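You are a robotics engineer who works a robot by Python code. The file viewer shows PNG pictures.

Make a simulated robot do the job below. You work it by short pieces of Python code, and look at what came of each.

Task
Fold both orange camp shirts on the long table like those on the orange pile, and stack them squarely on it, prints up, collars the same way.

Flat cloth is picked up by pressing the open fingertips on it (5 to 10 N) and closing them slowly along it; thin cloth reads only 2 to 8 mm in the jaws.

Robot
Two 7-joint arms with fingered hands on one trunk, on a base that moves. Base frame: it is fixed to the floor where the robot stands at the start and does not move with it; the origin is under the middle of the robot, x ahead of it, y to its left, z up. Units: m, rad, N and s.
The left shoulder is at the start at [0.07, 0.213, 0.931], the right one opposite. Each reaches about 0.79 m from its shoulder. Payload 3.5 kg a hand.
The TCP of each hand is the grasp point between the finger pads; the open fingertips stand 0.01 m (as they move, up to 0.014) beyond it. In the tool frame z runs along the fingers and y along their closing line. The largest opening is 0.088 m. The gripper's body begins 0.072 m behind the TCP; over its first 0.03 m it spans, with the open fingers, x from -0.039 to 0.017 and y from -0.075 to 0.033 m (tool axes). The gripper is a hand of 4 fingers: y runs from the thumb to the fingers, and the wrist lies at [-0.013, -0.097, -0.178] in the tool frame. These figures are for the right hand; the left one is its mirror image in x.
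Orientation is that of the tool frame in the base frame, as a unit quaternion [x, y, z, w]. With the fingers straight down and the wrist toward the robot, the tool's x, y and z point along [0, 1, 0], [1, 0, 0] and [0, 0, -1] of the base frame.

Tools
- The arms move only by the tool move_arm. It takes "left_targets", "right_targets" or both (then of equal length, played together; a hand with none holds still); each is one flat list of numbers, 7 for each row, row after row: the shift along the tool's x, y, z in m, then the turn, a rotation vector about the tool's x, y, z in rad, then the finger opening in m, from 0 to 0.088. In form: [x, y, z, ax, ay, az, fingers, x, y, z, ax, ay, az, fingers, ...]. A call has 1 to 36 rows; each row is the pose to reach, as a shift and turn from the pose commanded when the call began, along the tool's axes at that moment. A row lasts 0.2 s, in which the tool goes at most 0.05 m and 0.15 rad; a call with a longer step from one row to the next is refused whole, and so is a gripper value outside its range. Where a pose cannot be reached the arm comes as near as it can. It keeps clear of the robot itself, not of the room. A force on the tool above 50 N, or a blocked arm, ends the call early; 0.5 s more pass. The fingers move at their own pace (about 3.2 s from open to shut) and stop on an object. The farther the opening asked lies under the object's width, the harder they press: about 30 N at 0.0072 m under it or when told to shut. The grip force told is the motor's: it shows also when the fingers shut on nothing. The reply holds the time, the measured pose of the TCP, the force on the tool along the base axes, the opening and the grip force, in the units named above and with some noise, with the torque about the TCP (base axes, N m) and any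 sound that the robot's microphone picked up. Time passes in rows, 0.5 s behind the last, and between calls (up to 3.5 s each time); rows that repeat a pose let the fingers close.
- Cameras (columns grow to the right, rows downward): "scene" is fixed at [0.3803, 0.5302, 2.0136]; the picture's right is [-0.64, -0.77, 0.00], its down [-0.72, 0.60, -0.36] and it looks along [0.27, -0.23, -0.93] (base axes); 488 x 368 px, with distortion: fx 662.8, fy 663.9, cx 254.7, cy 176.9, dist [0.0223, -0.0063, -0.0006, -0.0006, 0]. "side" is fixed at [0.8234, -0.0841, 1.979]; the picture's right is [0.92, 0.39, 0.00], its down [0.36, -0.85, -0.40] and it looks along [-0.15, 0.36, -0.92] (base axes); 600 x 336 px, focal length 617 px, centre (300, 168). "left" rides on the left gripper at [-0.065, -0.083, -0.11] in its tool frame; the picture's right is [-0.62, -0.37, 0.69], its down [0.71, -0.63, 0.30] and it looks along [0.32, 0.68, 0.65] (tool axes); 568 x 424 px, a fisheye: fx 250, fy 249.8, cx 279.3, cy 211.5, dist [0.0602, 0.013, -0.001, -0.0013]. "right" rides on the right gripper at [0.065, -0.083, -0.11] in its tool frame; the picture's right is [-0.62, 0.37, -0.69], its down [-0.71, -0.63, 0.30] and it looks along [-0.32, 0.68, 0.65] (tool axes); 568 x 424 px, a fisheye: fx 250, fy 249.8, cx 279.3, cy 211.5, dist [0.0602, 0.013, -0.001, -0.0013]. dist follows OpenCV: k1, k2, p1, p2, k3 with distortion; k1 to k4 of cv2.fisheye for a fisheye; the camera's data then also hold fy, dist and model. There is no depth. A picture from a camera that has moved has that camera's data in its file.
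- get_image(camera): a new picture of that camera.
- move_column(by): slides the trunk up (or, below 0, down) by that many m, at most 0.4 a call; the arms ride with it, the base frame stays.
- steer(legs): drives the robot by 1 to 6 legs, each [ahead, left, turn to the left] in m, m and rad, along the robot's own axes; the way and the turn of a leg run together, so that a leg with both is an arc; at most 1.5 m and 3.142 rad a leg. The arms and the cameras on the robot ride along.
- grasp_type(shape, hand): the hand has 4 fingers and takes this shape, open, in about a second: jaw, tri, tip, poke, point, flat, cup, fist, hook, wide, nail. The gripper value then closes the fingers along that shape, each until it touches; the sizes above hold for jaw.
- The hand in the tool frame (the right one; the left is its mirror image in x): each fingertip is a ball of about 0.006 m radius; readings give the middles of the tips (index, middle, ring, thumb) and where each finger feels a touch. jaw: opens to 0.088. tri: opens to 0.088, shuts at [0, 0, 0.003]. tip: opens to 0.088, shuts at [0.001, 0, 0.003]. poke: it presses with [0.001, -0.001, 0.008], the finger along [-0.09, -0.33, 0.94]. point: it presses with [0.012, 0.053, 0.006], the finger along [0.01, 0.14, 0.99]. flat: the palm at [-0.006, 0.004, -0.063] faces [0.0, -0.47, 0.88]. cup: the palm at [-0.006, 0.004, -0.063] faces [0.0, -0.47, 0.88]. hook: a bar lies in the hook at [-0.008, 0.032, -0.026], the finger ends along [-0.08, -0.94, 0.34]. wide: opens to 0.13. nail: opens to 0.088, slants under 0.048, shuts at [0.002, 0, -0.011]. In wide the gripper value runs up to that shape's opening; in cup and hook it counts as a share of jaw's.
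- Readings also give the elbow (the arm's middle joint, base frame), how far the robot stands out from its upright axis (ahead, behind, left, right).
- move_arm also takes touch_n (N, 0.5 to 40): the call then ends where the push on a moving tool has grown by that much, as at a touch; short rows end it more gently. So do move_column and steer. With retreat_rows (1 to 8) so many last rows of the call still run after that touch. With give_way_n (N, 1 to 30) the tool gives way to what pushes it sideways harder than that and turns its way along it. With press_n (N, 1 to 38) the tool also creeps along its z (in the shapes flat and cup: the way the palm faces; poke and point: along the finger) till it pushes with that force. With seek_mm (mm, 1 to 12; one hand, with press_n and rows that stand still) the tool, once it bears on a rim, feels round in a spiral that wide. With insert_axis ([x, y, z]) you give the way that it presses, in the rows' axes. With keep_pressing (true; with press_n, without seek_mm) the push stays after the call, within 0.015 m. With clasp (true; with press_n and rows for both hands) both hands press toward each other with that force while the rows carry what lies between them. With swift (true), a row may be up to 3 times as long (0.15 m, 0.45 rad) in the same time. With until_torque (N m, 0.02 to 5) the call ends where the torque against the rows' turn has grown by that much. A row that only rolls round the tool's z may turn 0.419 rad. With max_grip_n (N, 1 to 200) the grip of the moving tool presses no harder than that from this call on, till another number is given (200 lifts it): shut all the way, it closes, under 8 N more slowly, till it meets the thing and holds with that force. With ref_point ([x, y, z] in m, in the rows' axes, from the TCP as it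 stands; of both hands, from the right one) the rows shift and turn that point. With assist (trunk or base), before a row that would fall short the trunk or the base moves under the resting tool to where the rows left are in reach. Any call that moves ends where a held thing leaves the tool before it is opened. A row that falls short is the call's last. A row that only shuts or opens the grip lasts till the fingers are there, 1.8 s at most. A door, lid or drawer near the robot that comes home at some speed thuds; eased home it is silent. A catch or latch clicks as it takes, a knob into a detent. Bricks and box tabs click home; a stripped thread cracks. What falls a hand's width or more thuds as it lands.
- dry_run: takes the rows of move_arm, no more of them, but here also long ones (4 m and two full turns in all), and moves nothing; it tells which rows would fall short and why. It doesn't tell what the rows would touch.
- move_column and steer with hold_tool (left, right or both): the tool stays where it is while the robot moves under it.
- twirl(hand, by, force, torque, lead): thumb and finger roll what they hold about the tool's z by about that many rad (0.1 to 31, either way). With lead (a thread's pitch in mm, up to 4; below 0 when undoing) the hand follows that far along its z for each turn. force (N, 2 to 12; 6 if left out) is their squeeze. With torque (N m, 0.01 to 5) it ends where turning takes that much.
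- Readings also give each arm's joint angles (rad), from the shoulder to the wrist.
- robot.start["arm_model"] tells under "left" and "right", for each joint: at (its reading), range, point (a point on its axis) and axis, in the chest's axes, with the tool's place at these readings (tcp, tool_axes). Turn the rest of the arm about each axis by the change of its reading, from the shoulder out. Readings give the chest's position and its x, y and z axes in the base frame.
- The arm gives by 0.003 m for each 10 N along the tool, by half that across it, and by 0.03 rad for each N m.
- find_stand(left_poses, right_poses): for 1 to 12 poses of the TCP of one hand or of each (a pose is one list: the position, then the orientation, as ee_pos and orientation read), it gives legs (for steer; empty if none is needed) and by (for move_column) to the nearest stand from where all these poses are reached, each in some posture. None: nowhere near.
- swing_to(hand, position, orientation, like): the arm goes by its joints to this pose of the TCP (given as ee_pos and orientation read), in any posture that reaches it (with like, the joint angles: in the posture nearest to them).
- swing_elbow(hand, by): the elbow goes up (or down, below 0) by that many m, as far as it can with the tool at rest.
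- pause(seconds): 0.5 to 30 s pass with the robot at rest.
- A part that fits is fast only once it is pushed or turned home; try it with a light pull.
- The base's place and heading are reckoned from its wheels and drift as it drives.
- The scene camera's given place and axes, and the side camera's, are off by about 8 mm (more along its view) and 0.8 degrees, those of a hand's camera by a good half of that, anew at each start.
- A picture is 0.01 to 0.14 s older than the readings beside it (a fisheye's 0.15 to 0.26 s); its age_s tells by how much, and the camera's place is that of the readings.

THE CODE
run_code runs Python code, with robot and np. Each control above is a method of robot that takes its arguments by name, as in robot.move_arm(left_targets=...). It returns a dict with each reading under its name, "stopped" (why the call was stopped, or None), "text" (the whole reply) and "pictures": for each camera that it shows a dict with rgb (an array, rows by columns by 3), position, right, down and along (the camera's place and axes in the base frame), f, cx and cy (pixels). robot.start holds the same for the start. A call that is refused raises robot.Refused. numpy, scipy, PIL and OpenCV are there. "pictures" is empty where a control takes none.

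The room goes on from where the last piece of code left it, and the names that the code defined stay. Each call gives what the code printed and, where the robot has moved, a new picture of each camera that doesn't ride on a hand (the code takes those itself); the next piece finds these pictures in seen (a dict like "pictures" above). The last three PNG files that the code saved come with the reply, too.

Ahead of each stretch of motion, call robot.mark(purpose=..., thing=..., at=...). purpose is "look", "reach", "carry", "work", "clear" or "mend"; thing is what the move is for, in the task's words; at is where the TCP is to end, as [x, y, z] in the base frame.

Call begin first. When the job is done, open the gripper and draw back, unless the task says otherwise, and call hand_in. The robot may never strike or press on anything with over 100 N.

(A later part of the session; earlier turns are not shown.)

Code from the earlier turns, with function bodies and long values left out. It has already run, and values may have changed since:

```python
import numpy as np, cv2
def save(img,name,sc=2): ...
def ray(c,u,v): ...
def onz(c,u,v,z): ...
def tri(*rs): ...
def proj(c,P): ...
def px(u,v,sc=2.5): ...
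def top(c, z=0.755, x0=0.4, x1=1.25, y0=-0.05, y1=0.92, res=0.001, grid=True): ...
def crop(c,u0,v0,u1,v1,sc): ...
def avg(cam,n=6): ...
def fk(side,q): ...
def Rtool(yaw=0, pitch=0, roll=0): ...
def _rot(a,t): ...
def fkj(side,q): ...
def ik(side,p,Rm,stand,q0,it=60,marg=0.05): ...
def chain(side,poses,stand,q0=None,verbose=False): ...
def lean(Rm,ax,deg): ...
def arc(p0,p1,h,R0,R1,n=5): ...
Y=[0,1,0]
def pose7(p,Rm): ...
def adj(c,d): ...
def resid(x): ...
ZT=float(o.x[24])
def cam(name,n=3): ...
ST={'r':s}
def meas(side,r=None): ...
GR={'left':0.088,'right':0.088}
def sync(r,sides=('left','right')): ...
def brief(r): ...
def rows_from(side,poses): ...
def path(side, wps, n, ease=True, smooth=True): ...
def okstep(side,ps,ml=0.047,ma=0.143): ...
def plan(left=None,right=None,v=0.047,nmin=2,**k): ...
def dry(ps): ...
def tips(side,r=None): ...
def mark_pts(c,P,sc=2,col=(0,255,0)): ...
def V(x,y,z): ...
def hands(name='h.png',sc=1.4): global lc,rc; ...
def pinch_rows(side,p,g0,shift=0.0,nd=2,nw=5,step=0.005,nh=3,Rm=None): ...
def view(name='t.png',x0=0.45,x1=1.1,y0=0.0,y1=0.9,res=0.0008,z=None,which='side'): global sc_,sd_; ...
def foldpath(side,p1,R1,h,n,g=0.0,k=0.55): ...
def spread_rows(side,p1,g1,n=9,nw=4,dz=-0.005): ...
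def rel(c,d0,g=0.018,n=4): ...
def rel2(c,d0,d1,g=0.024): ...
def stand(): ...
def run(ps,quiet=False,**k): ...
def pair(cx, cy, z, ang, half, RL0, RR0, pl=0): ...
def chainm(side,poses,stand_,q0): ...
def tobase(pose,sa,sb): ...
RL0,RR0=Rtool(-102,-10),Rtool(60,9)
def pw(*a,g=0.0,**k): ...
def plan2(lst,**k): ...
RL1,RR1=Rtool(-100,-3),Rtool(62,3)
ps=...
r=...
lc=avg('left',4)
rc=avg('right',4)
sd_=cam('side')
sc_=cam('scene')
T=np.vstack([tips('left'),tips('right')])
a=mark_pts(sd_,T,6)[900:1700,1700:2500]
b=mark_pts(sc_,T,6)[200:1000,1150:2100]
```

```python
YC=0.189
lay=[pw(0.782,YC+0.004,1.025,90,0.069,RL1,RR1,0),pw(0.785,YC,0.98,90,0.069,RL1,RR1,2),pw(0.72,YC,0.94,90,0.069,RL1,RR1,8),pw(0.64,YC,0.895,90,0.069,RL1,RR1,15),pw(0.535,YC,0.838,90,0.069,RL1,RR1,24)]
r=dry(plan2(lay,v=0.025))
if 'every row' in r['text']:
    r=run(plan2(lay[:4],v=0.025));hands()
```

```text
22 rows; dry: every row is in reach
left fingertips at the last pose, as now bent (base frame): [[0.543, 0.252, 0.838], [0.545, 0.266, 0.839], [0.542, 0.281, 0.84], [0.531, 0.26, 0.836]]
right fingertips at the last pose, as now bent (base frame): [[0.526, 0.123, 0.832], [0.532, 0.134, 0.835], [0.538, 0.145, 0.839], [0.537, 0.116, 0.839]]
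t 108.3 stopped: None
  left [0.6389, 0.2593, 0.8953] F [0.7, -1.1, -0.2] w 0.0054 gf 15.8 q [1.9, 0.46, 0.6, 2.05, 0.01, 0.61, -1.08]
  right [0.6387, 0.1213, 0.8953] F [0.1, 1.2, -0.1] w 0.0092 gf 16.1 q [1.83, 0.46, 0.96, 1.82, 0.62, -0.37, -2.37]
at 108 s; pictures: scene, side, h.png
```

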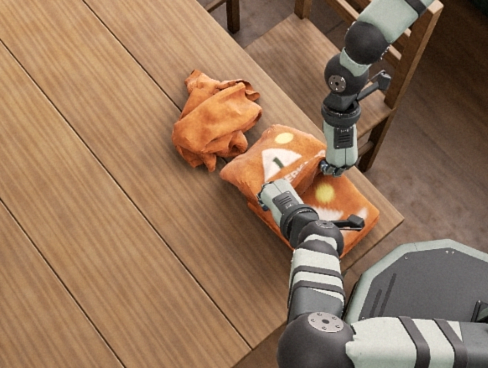

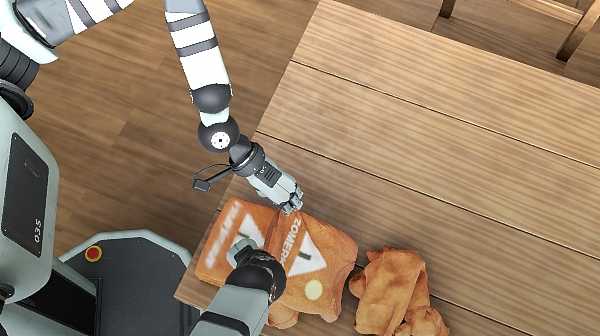

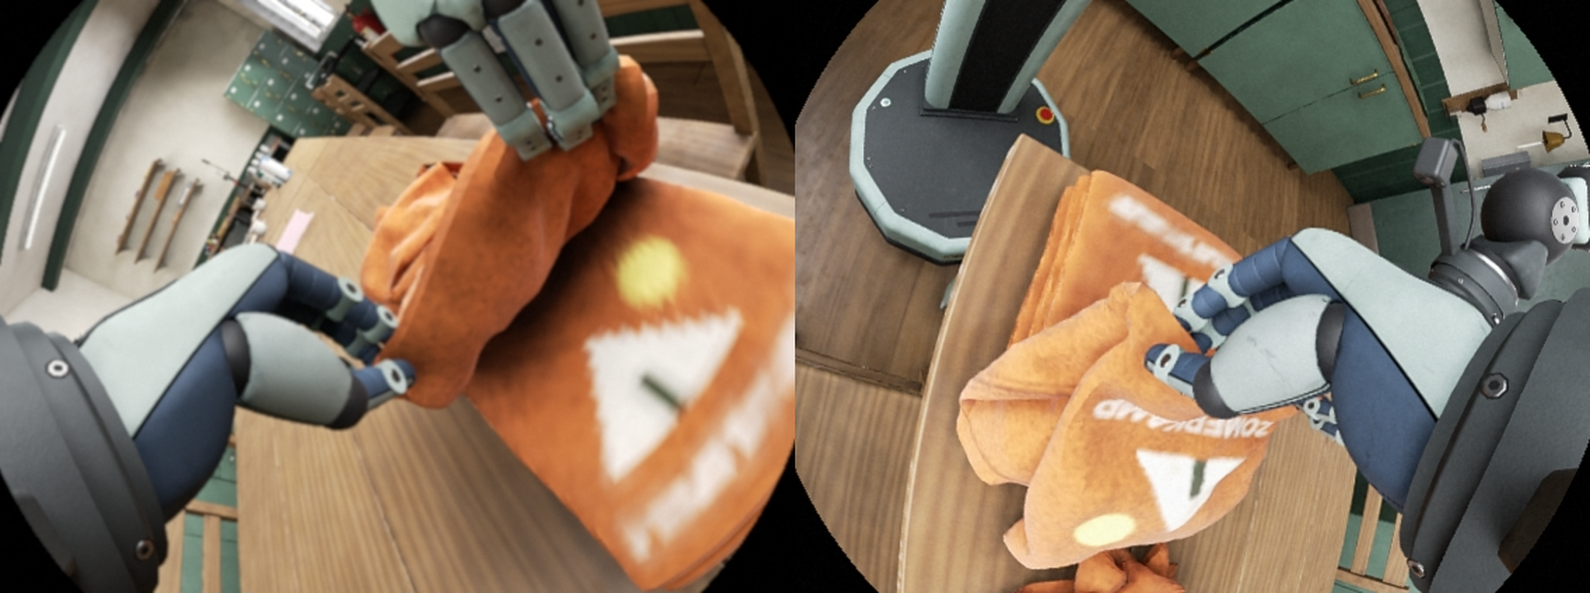

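```python
r=run(plan2([pw(0.585,YC+0.001,0.862,90,0.069,RL1,RR1,20),pw(0.535,YC+0.001,0.838,90,0.069,RL1,RR1,24)],v=0.02));hands()
view(x0=0.45,x1=0.85,y0=0.0,y1=0.35,res=0.0005,z=0.82,which='both')
```

```text
t 110.5 stopped: None
  left [0.5359, 0.2593, 0.8371] F [1.1, -0.6, 0.8] w 0.0054 gf 15.5 q [1.46, 0.7, 0.39, 2.2, -0.95, 0.7, -2.1]
  right [0.5354, 0.1213, 0.8388] F [0.8, 1.0, 0.3] w 0.009 gf 16.3 q [1.69, 0.27, 0.95, 2.08, 0.61, 0.17, -2.15]
at 111 s; pictures: scene, side, h.png, t.png
```

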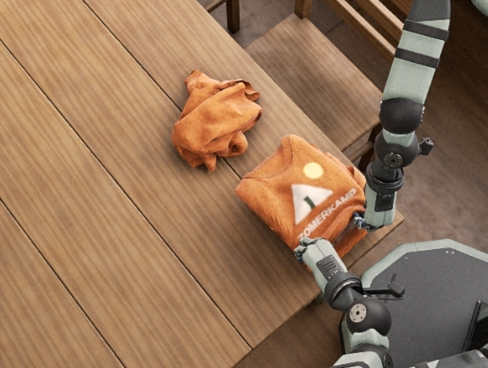

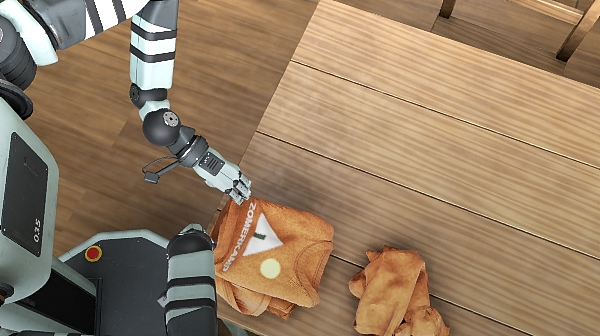

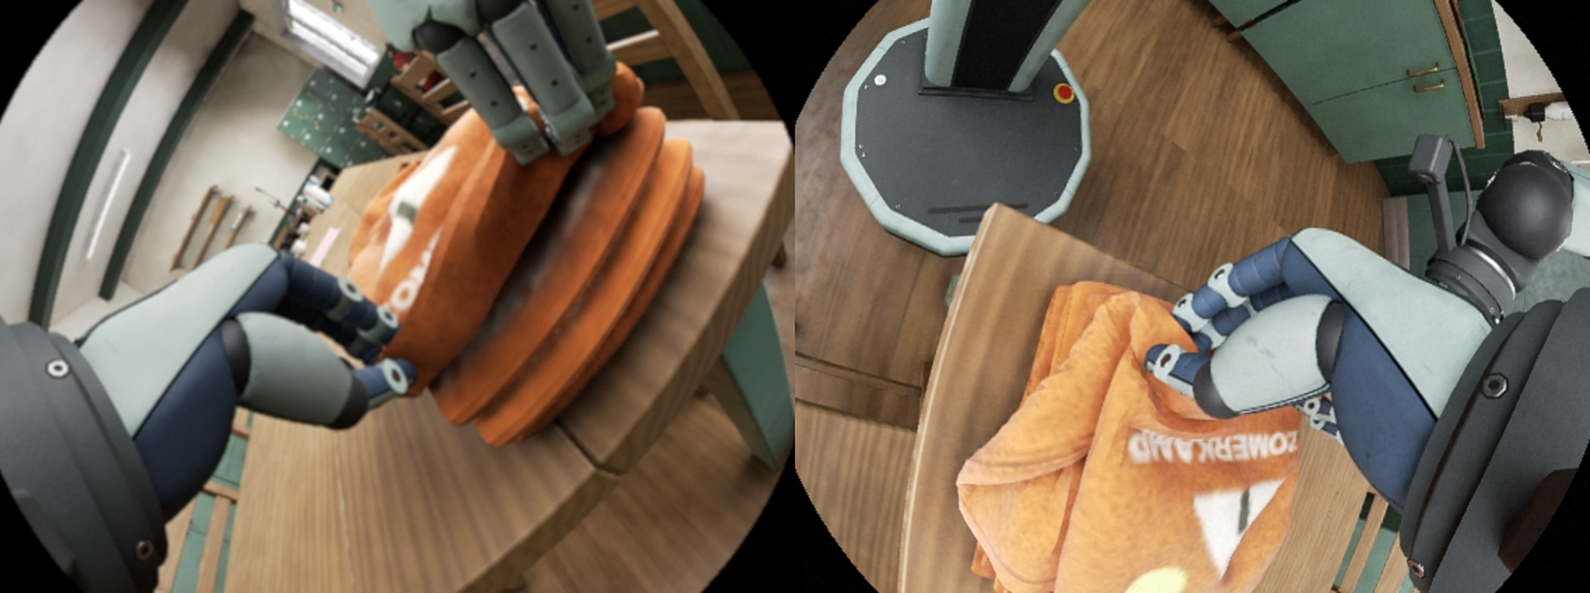

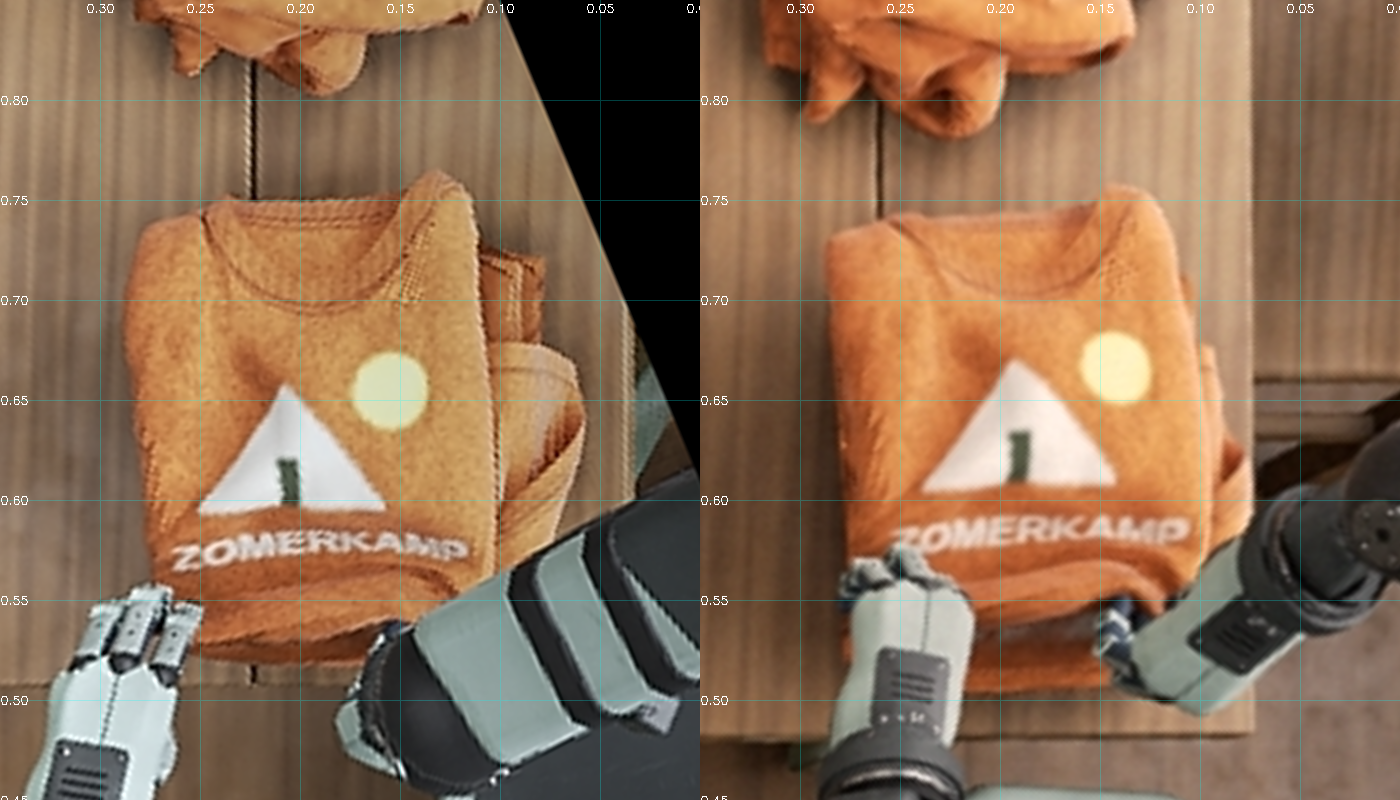

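```python
ps=plan2([pw(0.519,YC,0.829,90,0.070,RL1,RR1,27)],v=0.01)
eL,eR=ps['left'][-1],ps['right'][-1]
for sd,e in(('left',eL),('right',eR)):
    b=-e[1][:,2]
    ps[sd]+=[(e[0],e[1],0.014),(e[0]+b*0.002,e[1],0.022),(e[0]+b*0.005,e[1],0.03),(e[0]+b*0.008,e[1],0.03),(e[0]+b*0.025,e[1],0.03),(e[0]+b*0.05+[0,0,0.01],e[1],0.03),(e[0]+b*0.065+[0,0,0.025],e[1],0.03)]
r=dry(ps)
if 'every row' in r['text']:
    robot.mark(purpose='clear',thing='folded shirt on the orange pile',at=ps['right'][-1][0].tolist())
    r=run(ps);hands();view(x0=0.45,x1=0.85,y0=0.0,y1=0.35,res=0.0005,z=0.82,which='both')
```

```text
9 rows; dry: left hand would fall short: row 9 (row 9: joint 4 at its end (1 is at the shoulder); short by 0.004 m and 0.0 rad; the last pose is in reach with the trunk moved by 0.05 m; with assist the robot looks for a place from which the rows are in reach)
left fingertips at the last pose, as now bent (base frame): [[0.503, 0.251, 0.912], [0.503, 0.265, 0.914], [0.499, 0.28, 0.914], [0.49, 0.26, 0.91]]
right fingertips at the last pose, as now bent (base frame): [[0.484, 0.119, 0.907], [0.49, 0.13, 0.911], [0.497, 0.141, 0.915], [0.496, 0.113, 0.915]]
at 111 s; pictures: scene, side
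```

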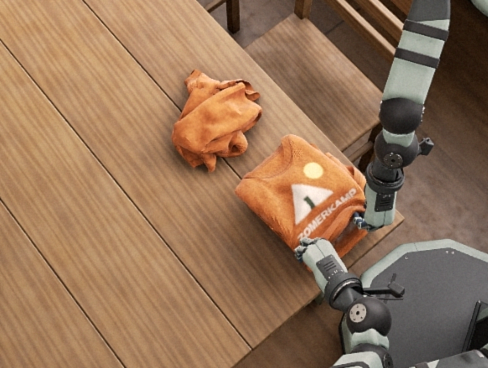

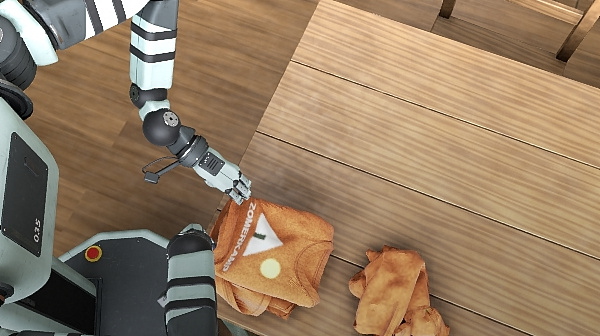

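```python
ps={k:v[:-1] for k,v in ps.items()}
robot.mark(purpose='clear',thing='folded shirt on the orange pile',at=ps['right'][-1][0].tolist())
r=run(ps);hands();view(x0=0.45,x1=0.85,y0=0.0,y1=0.35,res=0.0005,z=0.82,which='both')
```

```text
t 113.7 stopped: None
  left [0.4985, 0.2586, 0.8834] F [0.2, 0.5, -0.5] w 0.0291 gf 0.0 q [1.47, 0.85, 0.32, 2.42, -1.12, 0.63, -2.41]
  right [0.4992, 0.1187, 0.8847] F [0.1, -0.2, 0.0] w 0.0289 gf 0.0 q [1.8, 0.19, 1.05, 2.25, 0.73, 0.24, -1.89]
at 114 s; pictures: scene, side, h.png, t.png
```

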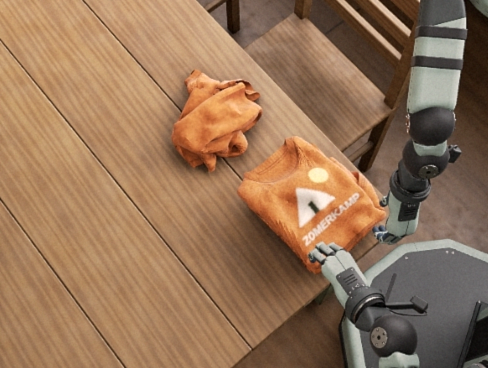

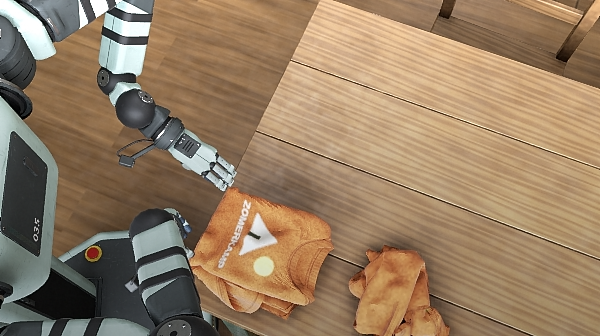

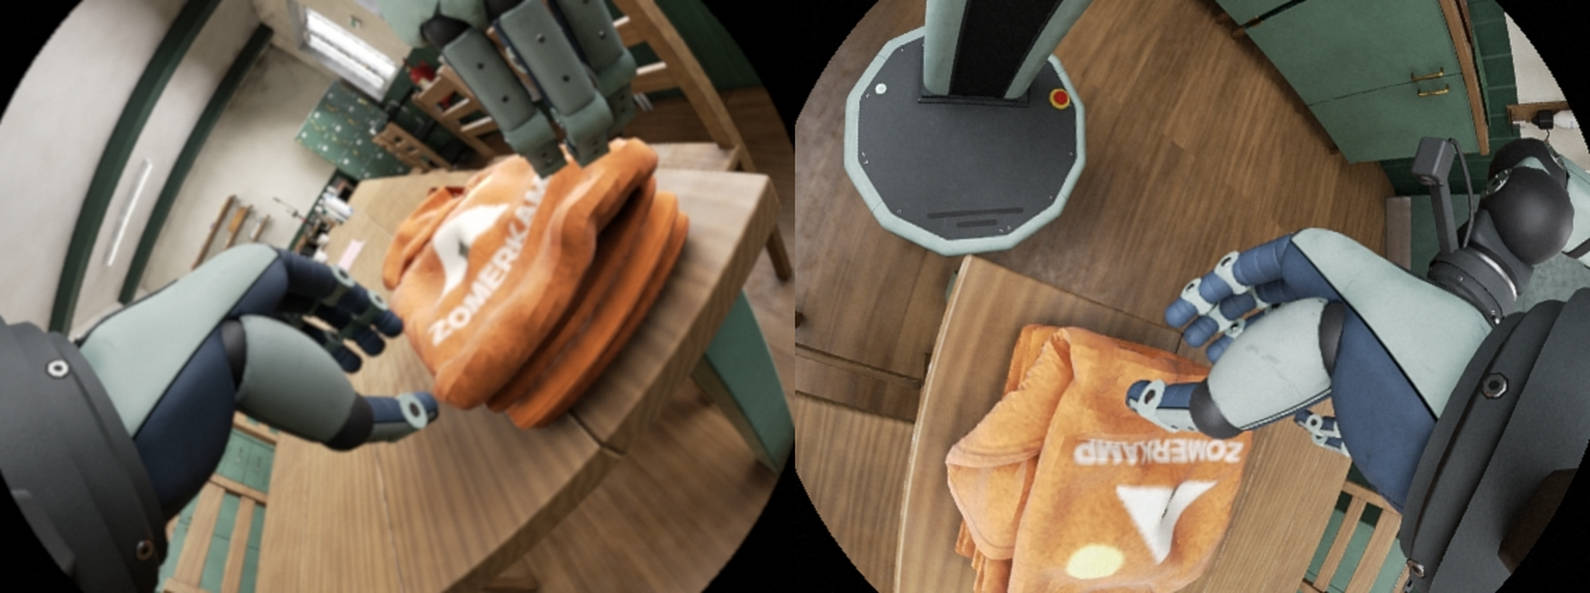

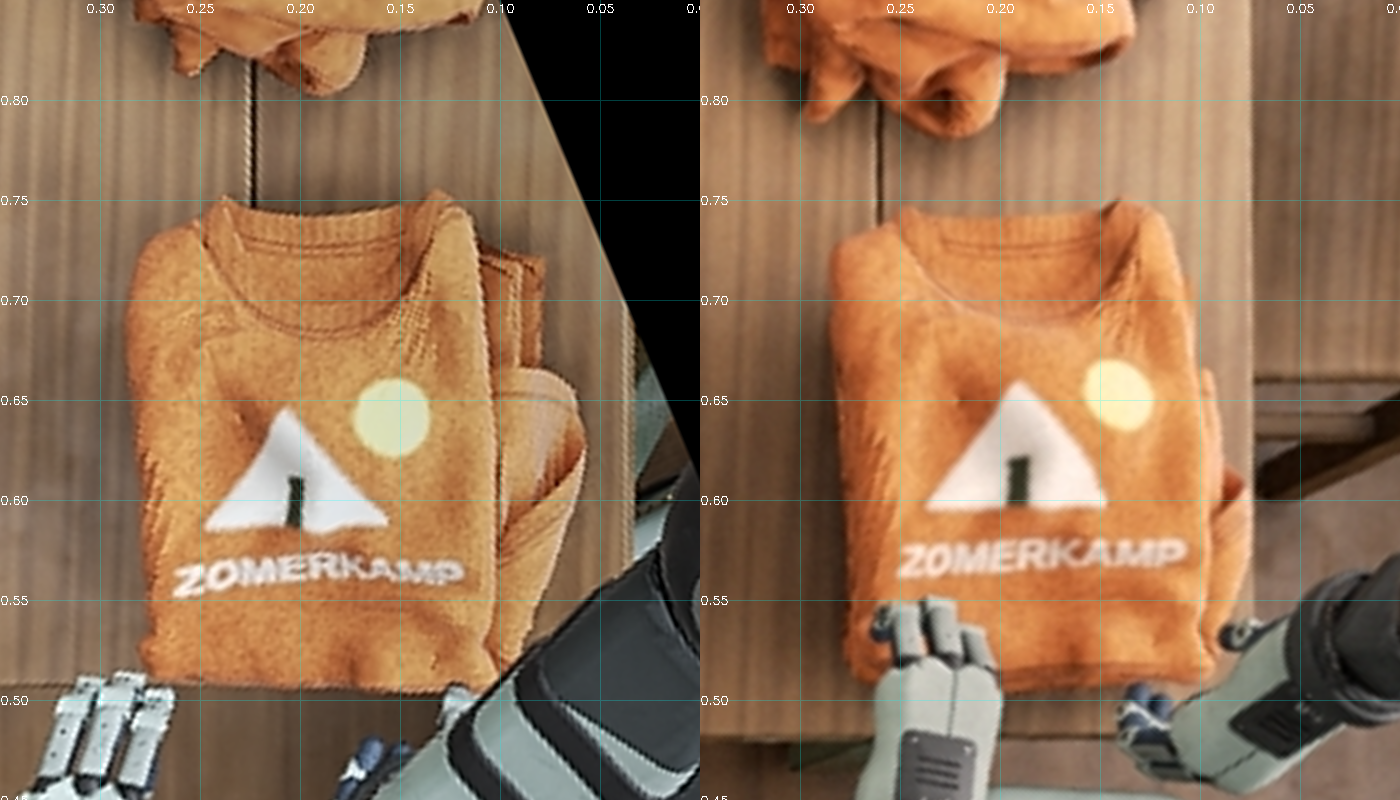

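```python
def t2(pa,pb,z=0.82):
    # points read off the side and scene top views at height z
    p,e=tri(ray(sd_,*proj(sd_,[pa[0],pa[1],z])[0]),ray(sc_,*proj(sc_,[pb[0],pb[1],z])[0]));return p.round(4),np.round(e,4)
print('sun',t2((0.641,0.154),(0.652,0.141)),'tent',t2((0.646,0.206),(0.660,0.190)),'P',t2((0.562,0.119),(0.574,0.107)),'Z',t2((0.553,0.262),(0.562,0.251)))
print('tip',t2((0.627,0.058),(0.607,0.078)),'hemcorner',t2((0.665,0.085),(0.663,0.095)))
robot.mark(purpose='mend',thing='corner of the folded shirt that sticks out of the pile',at=[0.62,0.03,0.85])
r=robot.grasp_type(shape='flat',hand='right');ST['r']=r;print(r['right_fingertips'],r['right_grip_width'],r['right_ee_pos'])
```

```text
sun (array([0.6456, 0.1491, 0.8458]), array([0.0007, 0.0007])) tent (array([0.6517, 0.1986, 0.852 ]), array([0.001, 0.001])) P (array([0.5688, 0.1153, 0.8455]), array([0.0013, 0.0013])) Z (array([0.5584, 0.2559, 0.8416]), array([0.0005, 0.0005]))
tip (array([0.6175, 0.0623, 0.7749]), array([0.0022, 0.0022])) hemcorner (array([0.6648, 0.0885, 0.8055]), array([0.0022, 0.0022]))
[[0.0107, 0.0779, -0.0156], [-0.0092, 0.083, -0.0102], [-0.0272, 0.077, -0.0156], [0.039, 0.0455, -0.0388]] 0.0806 [0.499, 0.1187, 0.8847]
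at 115 s; pictures: scene, side
```

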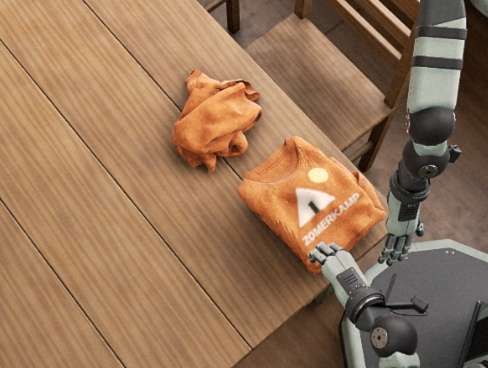

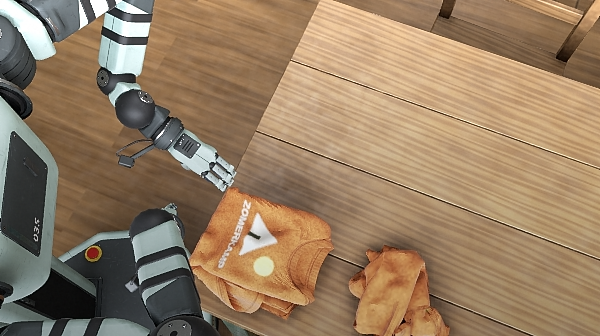

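```python
MT=np.array([-0.0092,0.083,-0.0102])
def attip(p,Rm,off=MT): return np.array(p,float)-Rm@off
GR['right']=0.088
Rf=Rtool(90,6)
ps=plan(right=[(np.array([0.53,0.04,0.89]),lean(Rtool(125,3),Y,-14),0.088),(attip([0.615,0.045,0.86],Rf),Rf,0.088),(attip([0.618,0.05,0.835],Rf),Rf,0.088)],v=0.035)
r=dry(ps)
if 'every row' in r['text']:
    r=run(ps);hands();print(tips('right').round(4));save(crop(rc,150,30,450,330,3.5),'a.png',1)
```

```text
11 rows; dry: every row is in reach
right fingertips at the last pose, as now bent (base frame): [[0.599, 0.043, 0.84], [0.618, 0.05, 0.835], [0.636, 0.043, 0.839], [0.57, 0.009, 0.86]]
t 117.4 stopped: None
  left [0.4985, 0.2571, 0.8839] F [0.1, 0.3, -0.5] w 0.0291 gf 0.0 q [1.48, 0.86, 0.31, 2.43, -1.12, 0.63, -2.42]
  right [0.6084, -0.0321, 0.8167] F [0.4, -0.1, 0.3] w 0.0 gf 0.0 q [1.48, 1.27, 0.77, 2.21, 0.1, 0.16, -2.14]
[[0.599  0.0465 0.8462]
 [0.6179 0.0549 0.8418]
 [0.6361 0.0473 0.8448]
 [0.5751 0.0103 0.8613]]
at 117 s; pictures: scene, side, h.png, a.png
```

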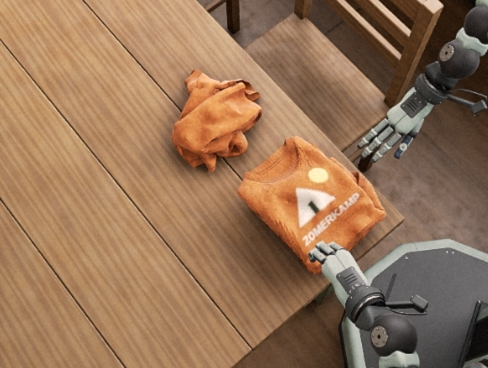

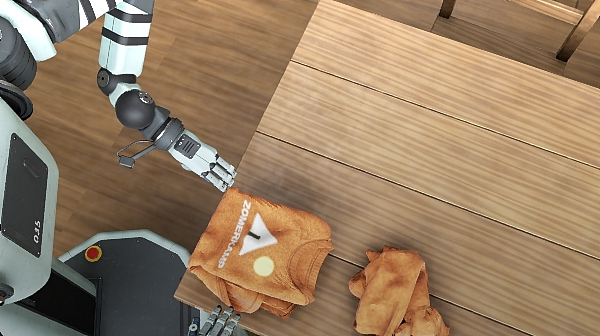

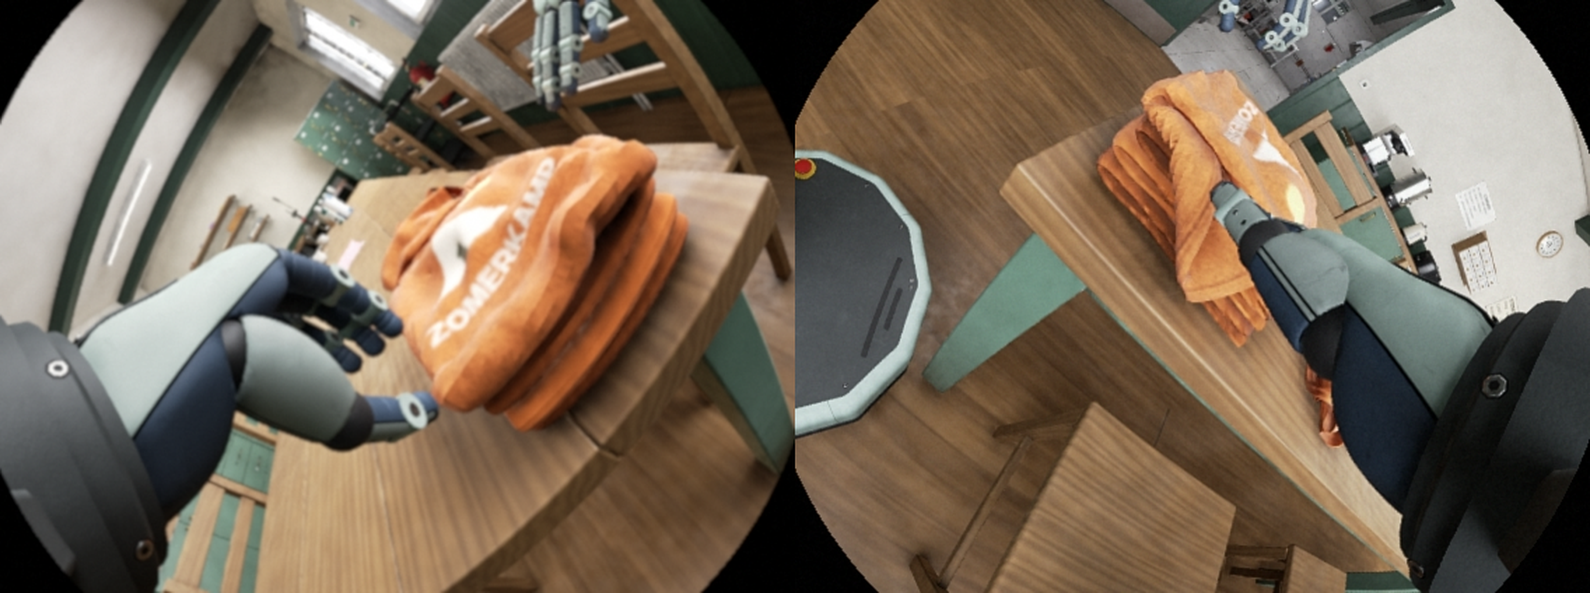

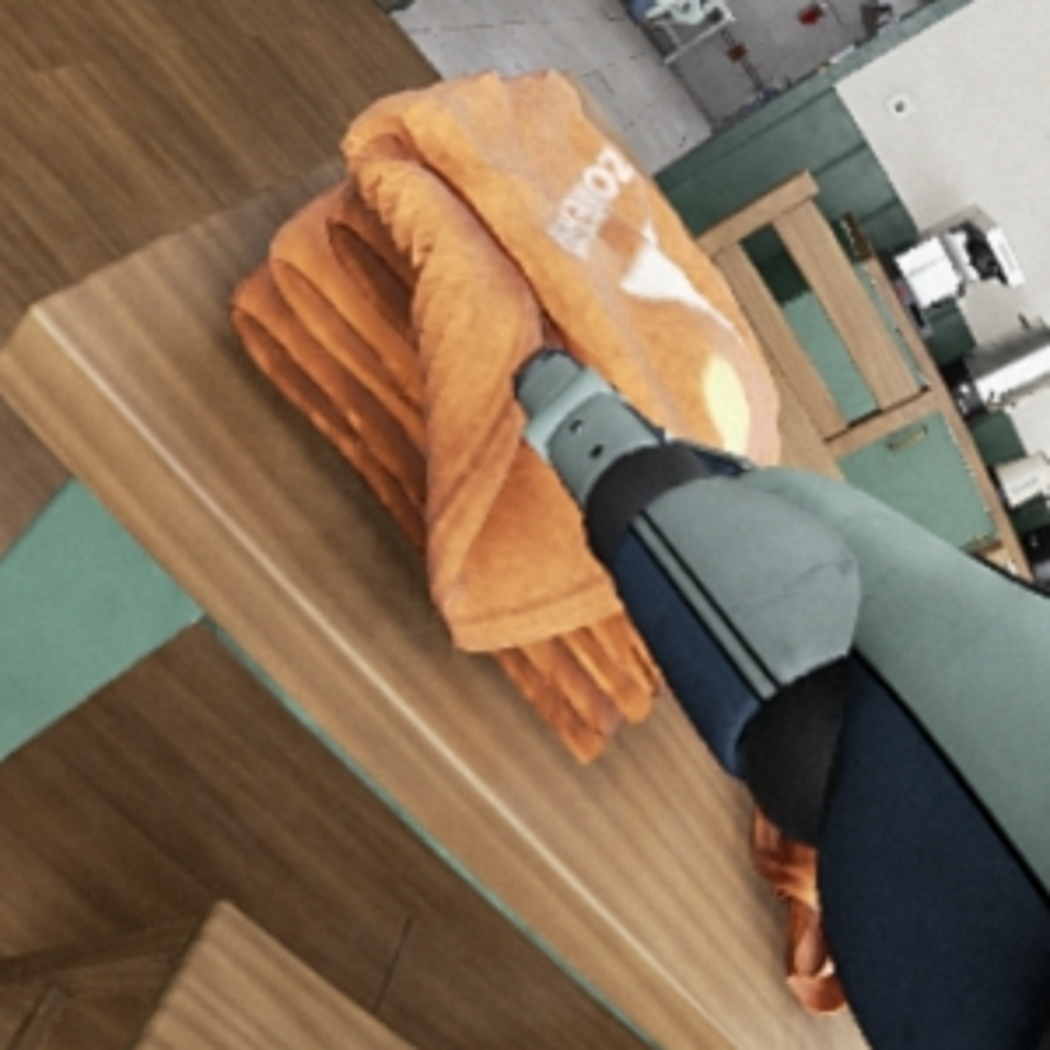

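```python
sd_=cam('side');sc_=cam('scene');T=tips('right')
a=mark_pts(sd_,T,7)[1700:2352,1250:2200];b=mark_pts(sc_,T,7)[800:1452,2200:3000]
save(np.hstack([a,b]),'c.png',1)
# side view of the pile: rectify onto the plane y=0.09
def plane(c,o,u,v,w,h,res):
    a,b=np.meshgrid(np.arange(0,w,res),np.arange(0,h,res));P=np.array(o)+a[...,None]*np.array(u)+b[...,None]*np.array(v)
    uv=proj(c,P.reshape(-1,3)).reshape(a.shape+(2,)).astype(np.float32)
    return cv2.remap(np.ascontiguousarray(c['rgb']).astype(np.uint8),uv[...,0],uv[...,1],cv2.INTER_CUBIC)
im=plane(rc,[0.48,0.088,0.88],[1,0,0],[0,0,-1],0.3,0.16,0.0003)
for z in np.arange(0.74,0.88,0.02):cv2.putText(im,'%.2f-'%z,(0,int((0.88-z)/0.0003)+4),0,0.45,(255,255,255),1)
for x in np.arange(0.5,0.78,0.05):cv2.putText(im,'|%.2f'%x,(int((x-0.48)/0.0003),14),0,0.45,(255,255,255),1)
save(im,'a.png',1)
```

```text
at 117 s; pictures: c.png, a.png
```

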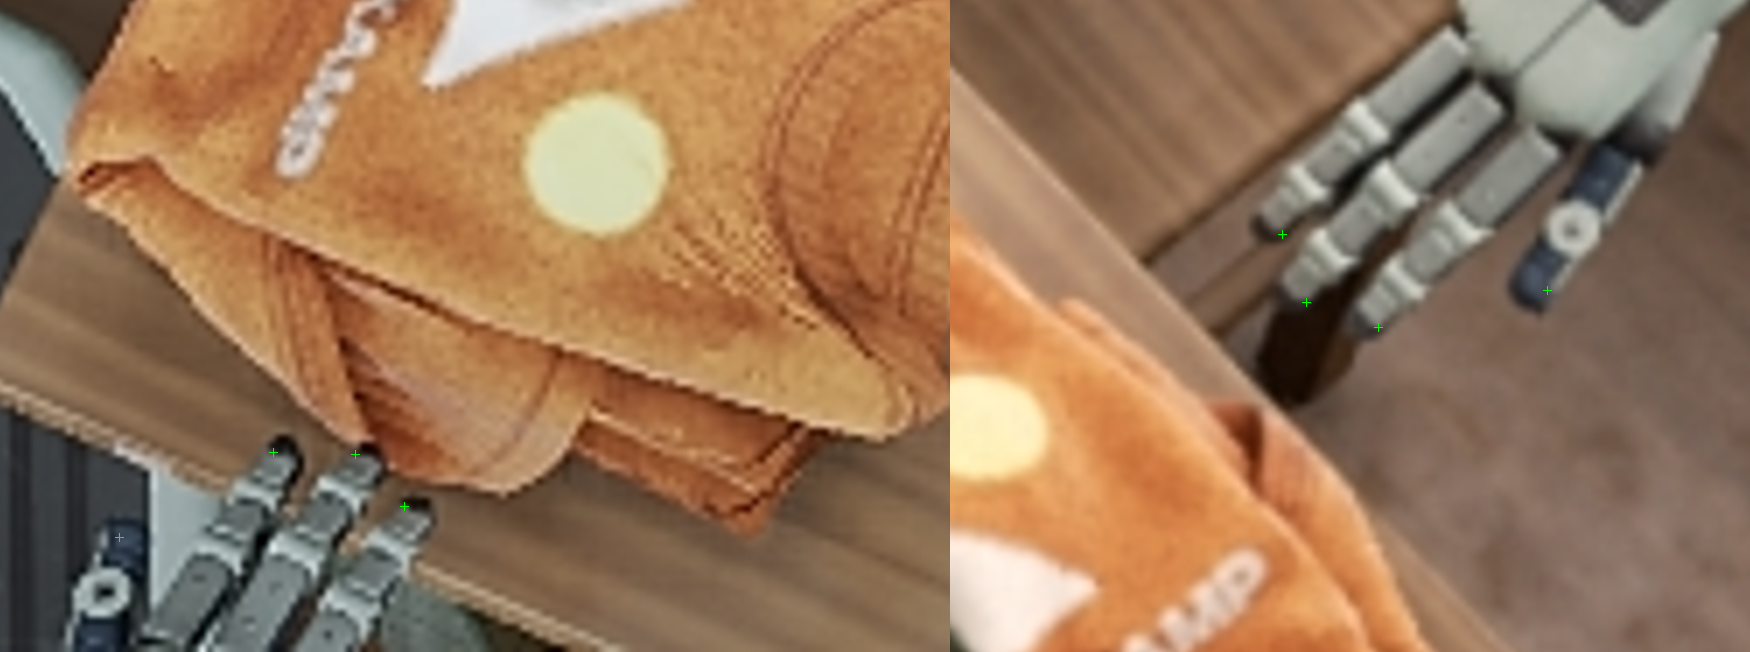

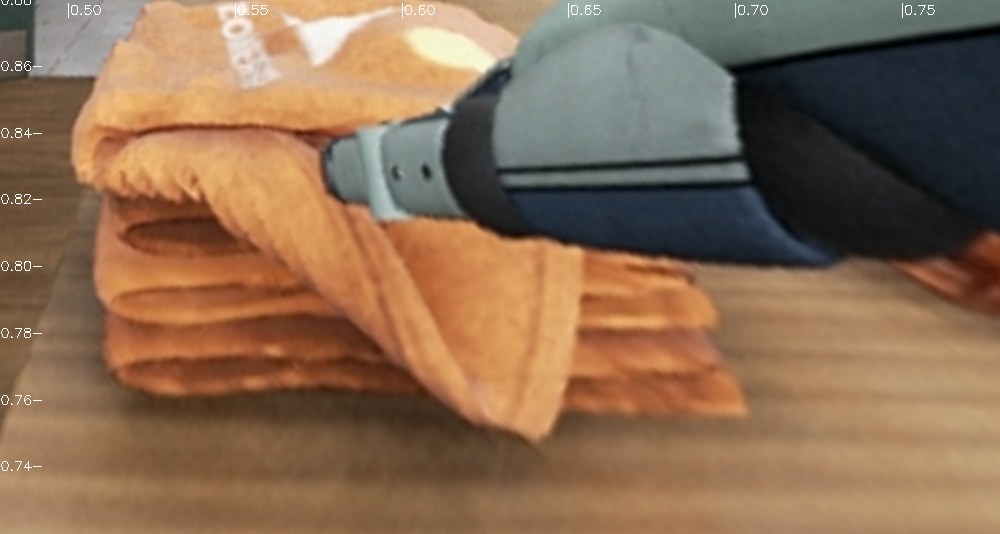

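```python
MT=np.array(ST['r']['right_fingertips'][1]);print(MT)
Rf=Rtool(90,5)
ps=plan(right=[(attip([0.626,0.082,0.826],Rf,MT),Rf,0.088),(attip([0.626,0.093,0.816],Rf,MT),Rf,0.088)],v=0.02)
r=run(ps,quiet=True)
ps=plan(right=[(attip([0.626,0.101,0.811],Rf,MT),Rf,0.088),(attip([0.626,0.104,0.802],Rf,MT),Rf,0.088)],v=0.004)
r=run(ps,touch_n=1.8);print(tips('right').round(4));print([ (k,v) for k,v in r.items() if 'touch' in k or 'feel' in k])
hands();save(crop(rc,150,30,450,330,3.5),'a.png',1)
```

```text
[-0.0092  0.0891 -0.0161]
t 119.6 stopped: stopped in row 3 (right hand): the force on the tool changed by as much as was asked; the commanded pose now lies on the row's line, as far along as the tool got
  left [0.4986, 0.2573, 0.8838] F [0.2, 0.3, -0.7] w 0.0291 gf 0.0 q [1.48, 0.86, 0.31, 2.43, -1.12, 0.63, -2.41]
  right [0.6172, 0.0091, 0.7921] F [0.2, -0.2, 0.0] w 0.0 gf 0.0 q [1.41, 1.06, 0.8, 2.1, 0.02, 0.22, -2.05]
stopped in row 3 (right hand): the force on the tool changed by as much as was asked; the commanded pose now lies on the row's line, as far along as the tool got
[[0.6077 0.0881 0.8206]
 [0.6263 0.0969 0.8162]
 [0.6448 0.0888 0.8193]
 [0.5838 0.052  0.8361]]
[]
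at 120 s; pictures: scene, side, h.png, a.png
```

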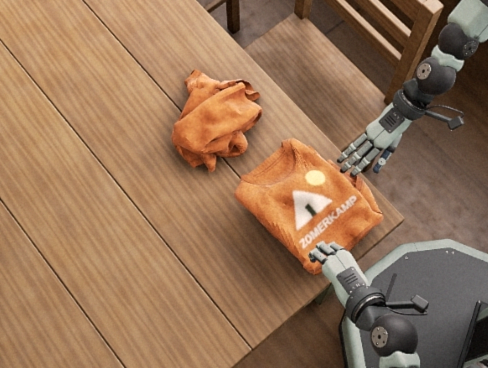

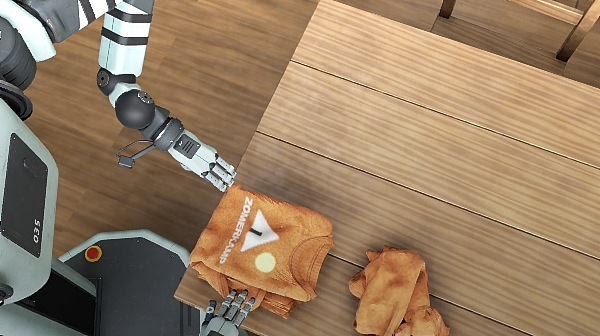

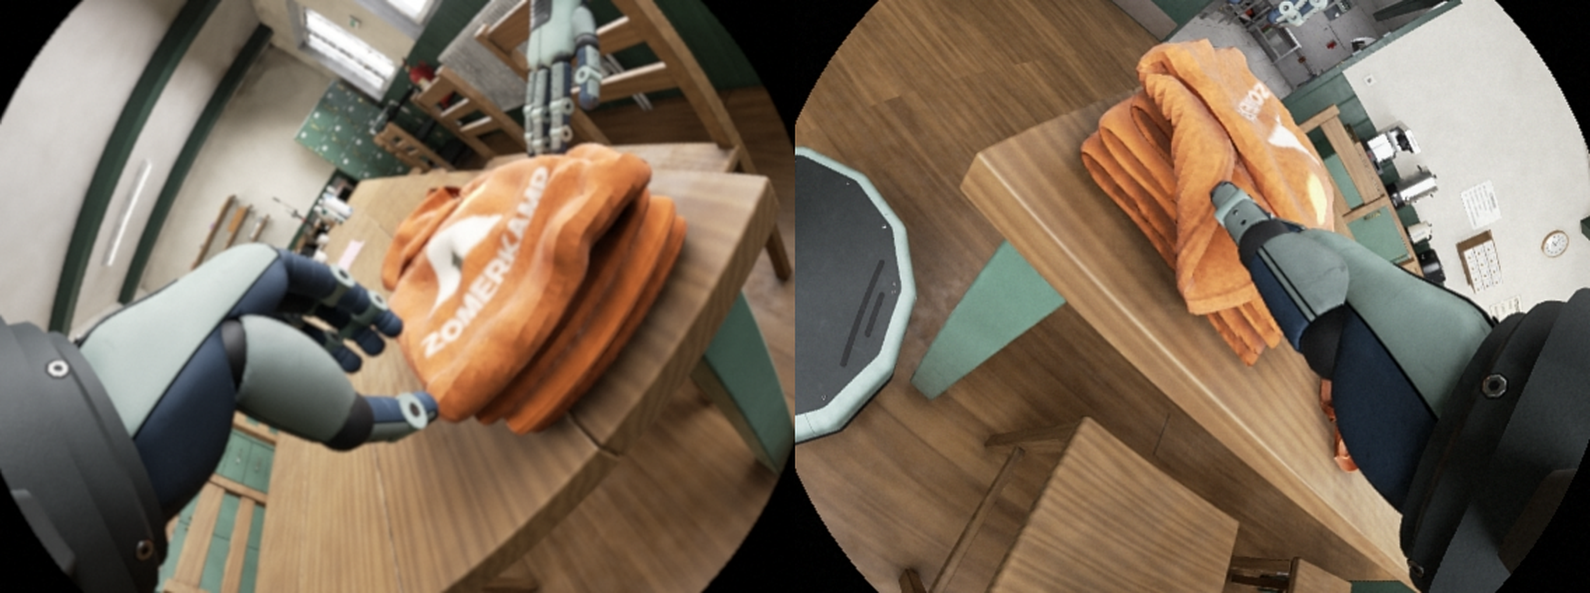

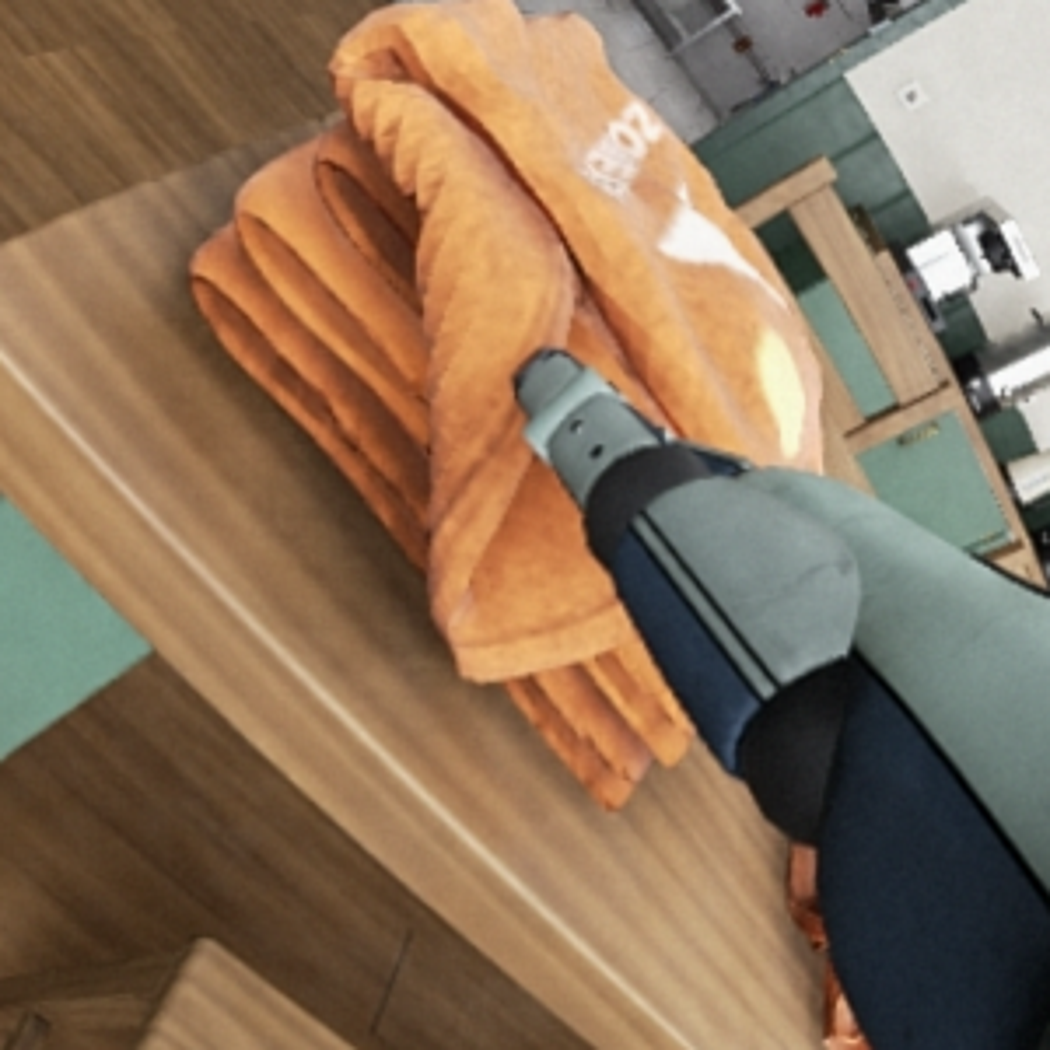

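```python
sdo,sco=sd_,sc_
view(x0=0.45,x1=0.85,y0=0.0,y1=0.35,res=0.0005,z=0.83,which='both')
d=np.abs(sd_['rgb'].astype(int)-sdo['rgb'].astype(int)).sum(2).clip(0,255).astype(np.uint8)
d2=np.abs(sc_['rgb'].astype(int)-sco['rgb'].astype(int)).sum(2).clip(0,255).astype(np.uint8)
save(np.hstack([d[176:336,175:345],d2[125:285,225:395]]),'a.png',4.5)
print(ST['r']['text'])
```

```text
time: 119.6
left_ee_pos: [0.4986, 0.2573, 0.8838]
left_orientation: [0.749, 0.628, 0.162, 0.132]
left_force: [0.2, 0.3, -0.7]
left_ft_torque: [-0.02, -0.06, -0.02]
left_grip_width: 0.0291
left_gripper_force: 0.0
left_shape: jaw
left_fingertips: [[-0.0051, 0.0213, 0.0037], [0.0095, 0.0212, 0.0034], [0.0227, 0.021, -0.0002], [-0.0005, -0.0221, 0.0027]]
left_joint angles: [1.48, 0.855, 0.314, 2.426, -1.122, 0.632, -2.414]
left_elbow: [0.2719, 0.486, 1.1642]
right_ee_pos: [0.6172, 0.0091, 0.7921]
right_orientation: [0.001, 0.999, 0.045, -0.001]
right_force: [0.2, -0.2, 0.0]
right_ft_torque: [0.01, 0.01, 0.01]
right_grip_width: 0.0
right_gripper_force: 0.0
right_shape: flat
right_fingertips: [[0.0097, 0.0812, -0.0213], [-0.0089, 0.0896, -0.0161], [-0.0274, 0.0819, -0.02], [0.0336, 0.0466, -0.0399]]
right_joint angles: [1.41, 1.056, 0.803, 2.098, 0.024, 0.218, -2.051]
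right_elbow: [0.6559, -0.3169, 1.1642]
right joints allow a turn about the tool's z of: [2.094, -2.269]
trunk travel left (down, up): [-0.773, 0.067]
robot x, y, heading: [0.239, -0.0221, 0.487]
stands out: [0.42, 0.26, 0.5, 0.54]
chest position: [0.2414, -0.018, 1.2098]
chest axes: [[0.8826, 0.4702, -0.0024], [-0.4702, 0.8826, 0.0001], [0.0021, 0.001, 1.0]]
stopped in row 3 (right hand): the force on the tool changed by as much as was asked; the commanded pose now lies on the row's line, as far along as the tool got
at 120 s; pictures: t.png, a.png
```

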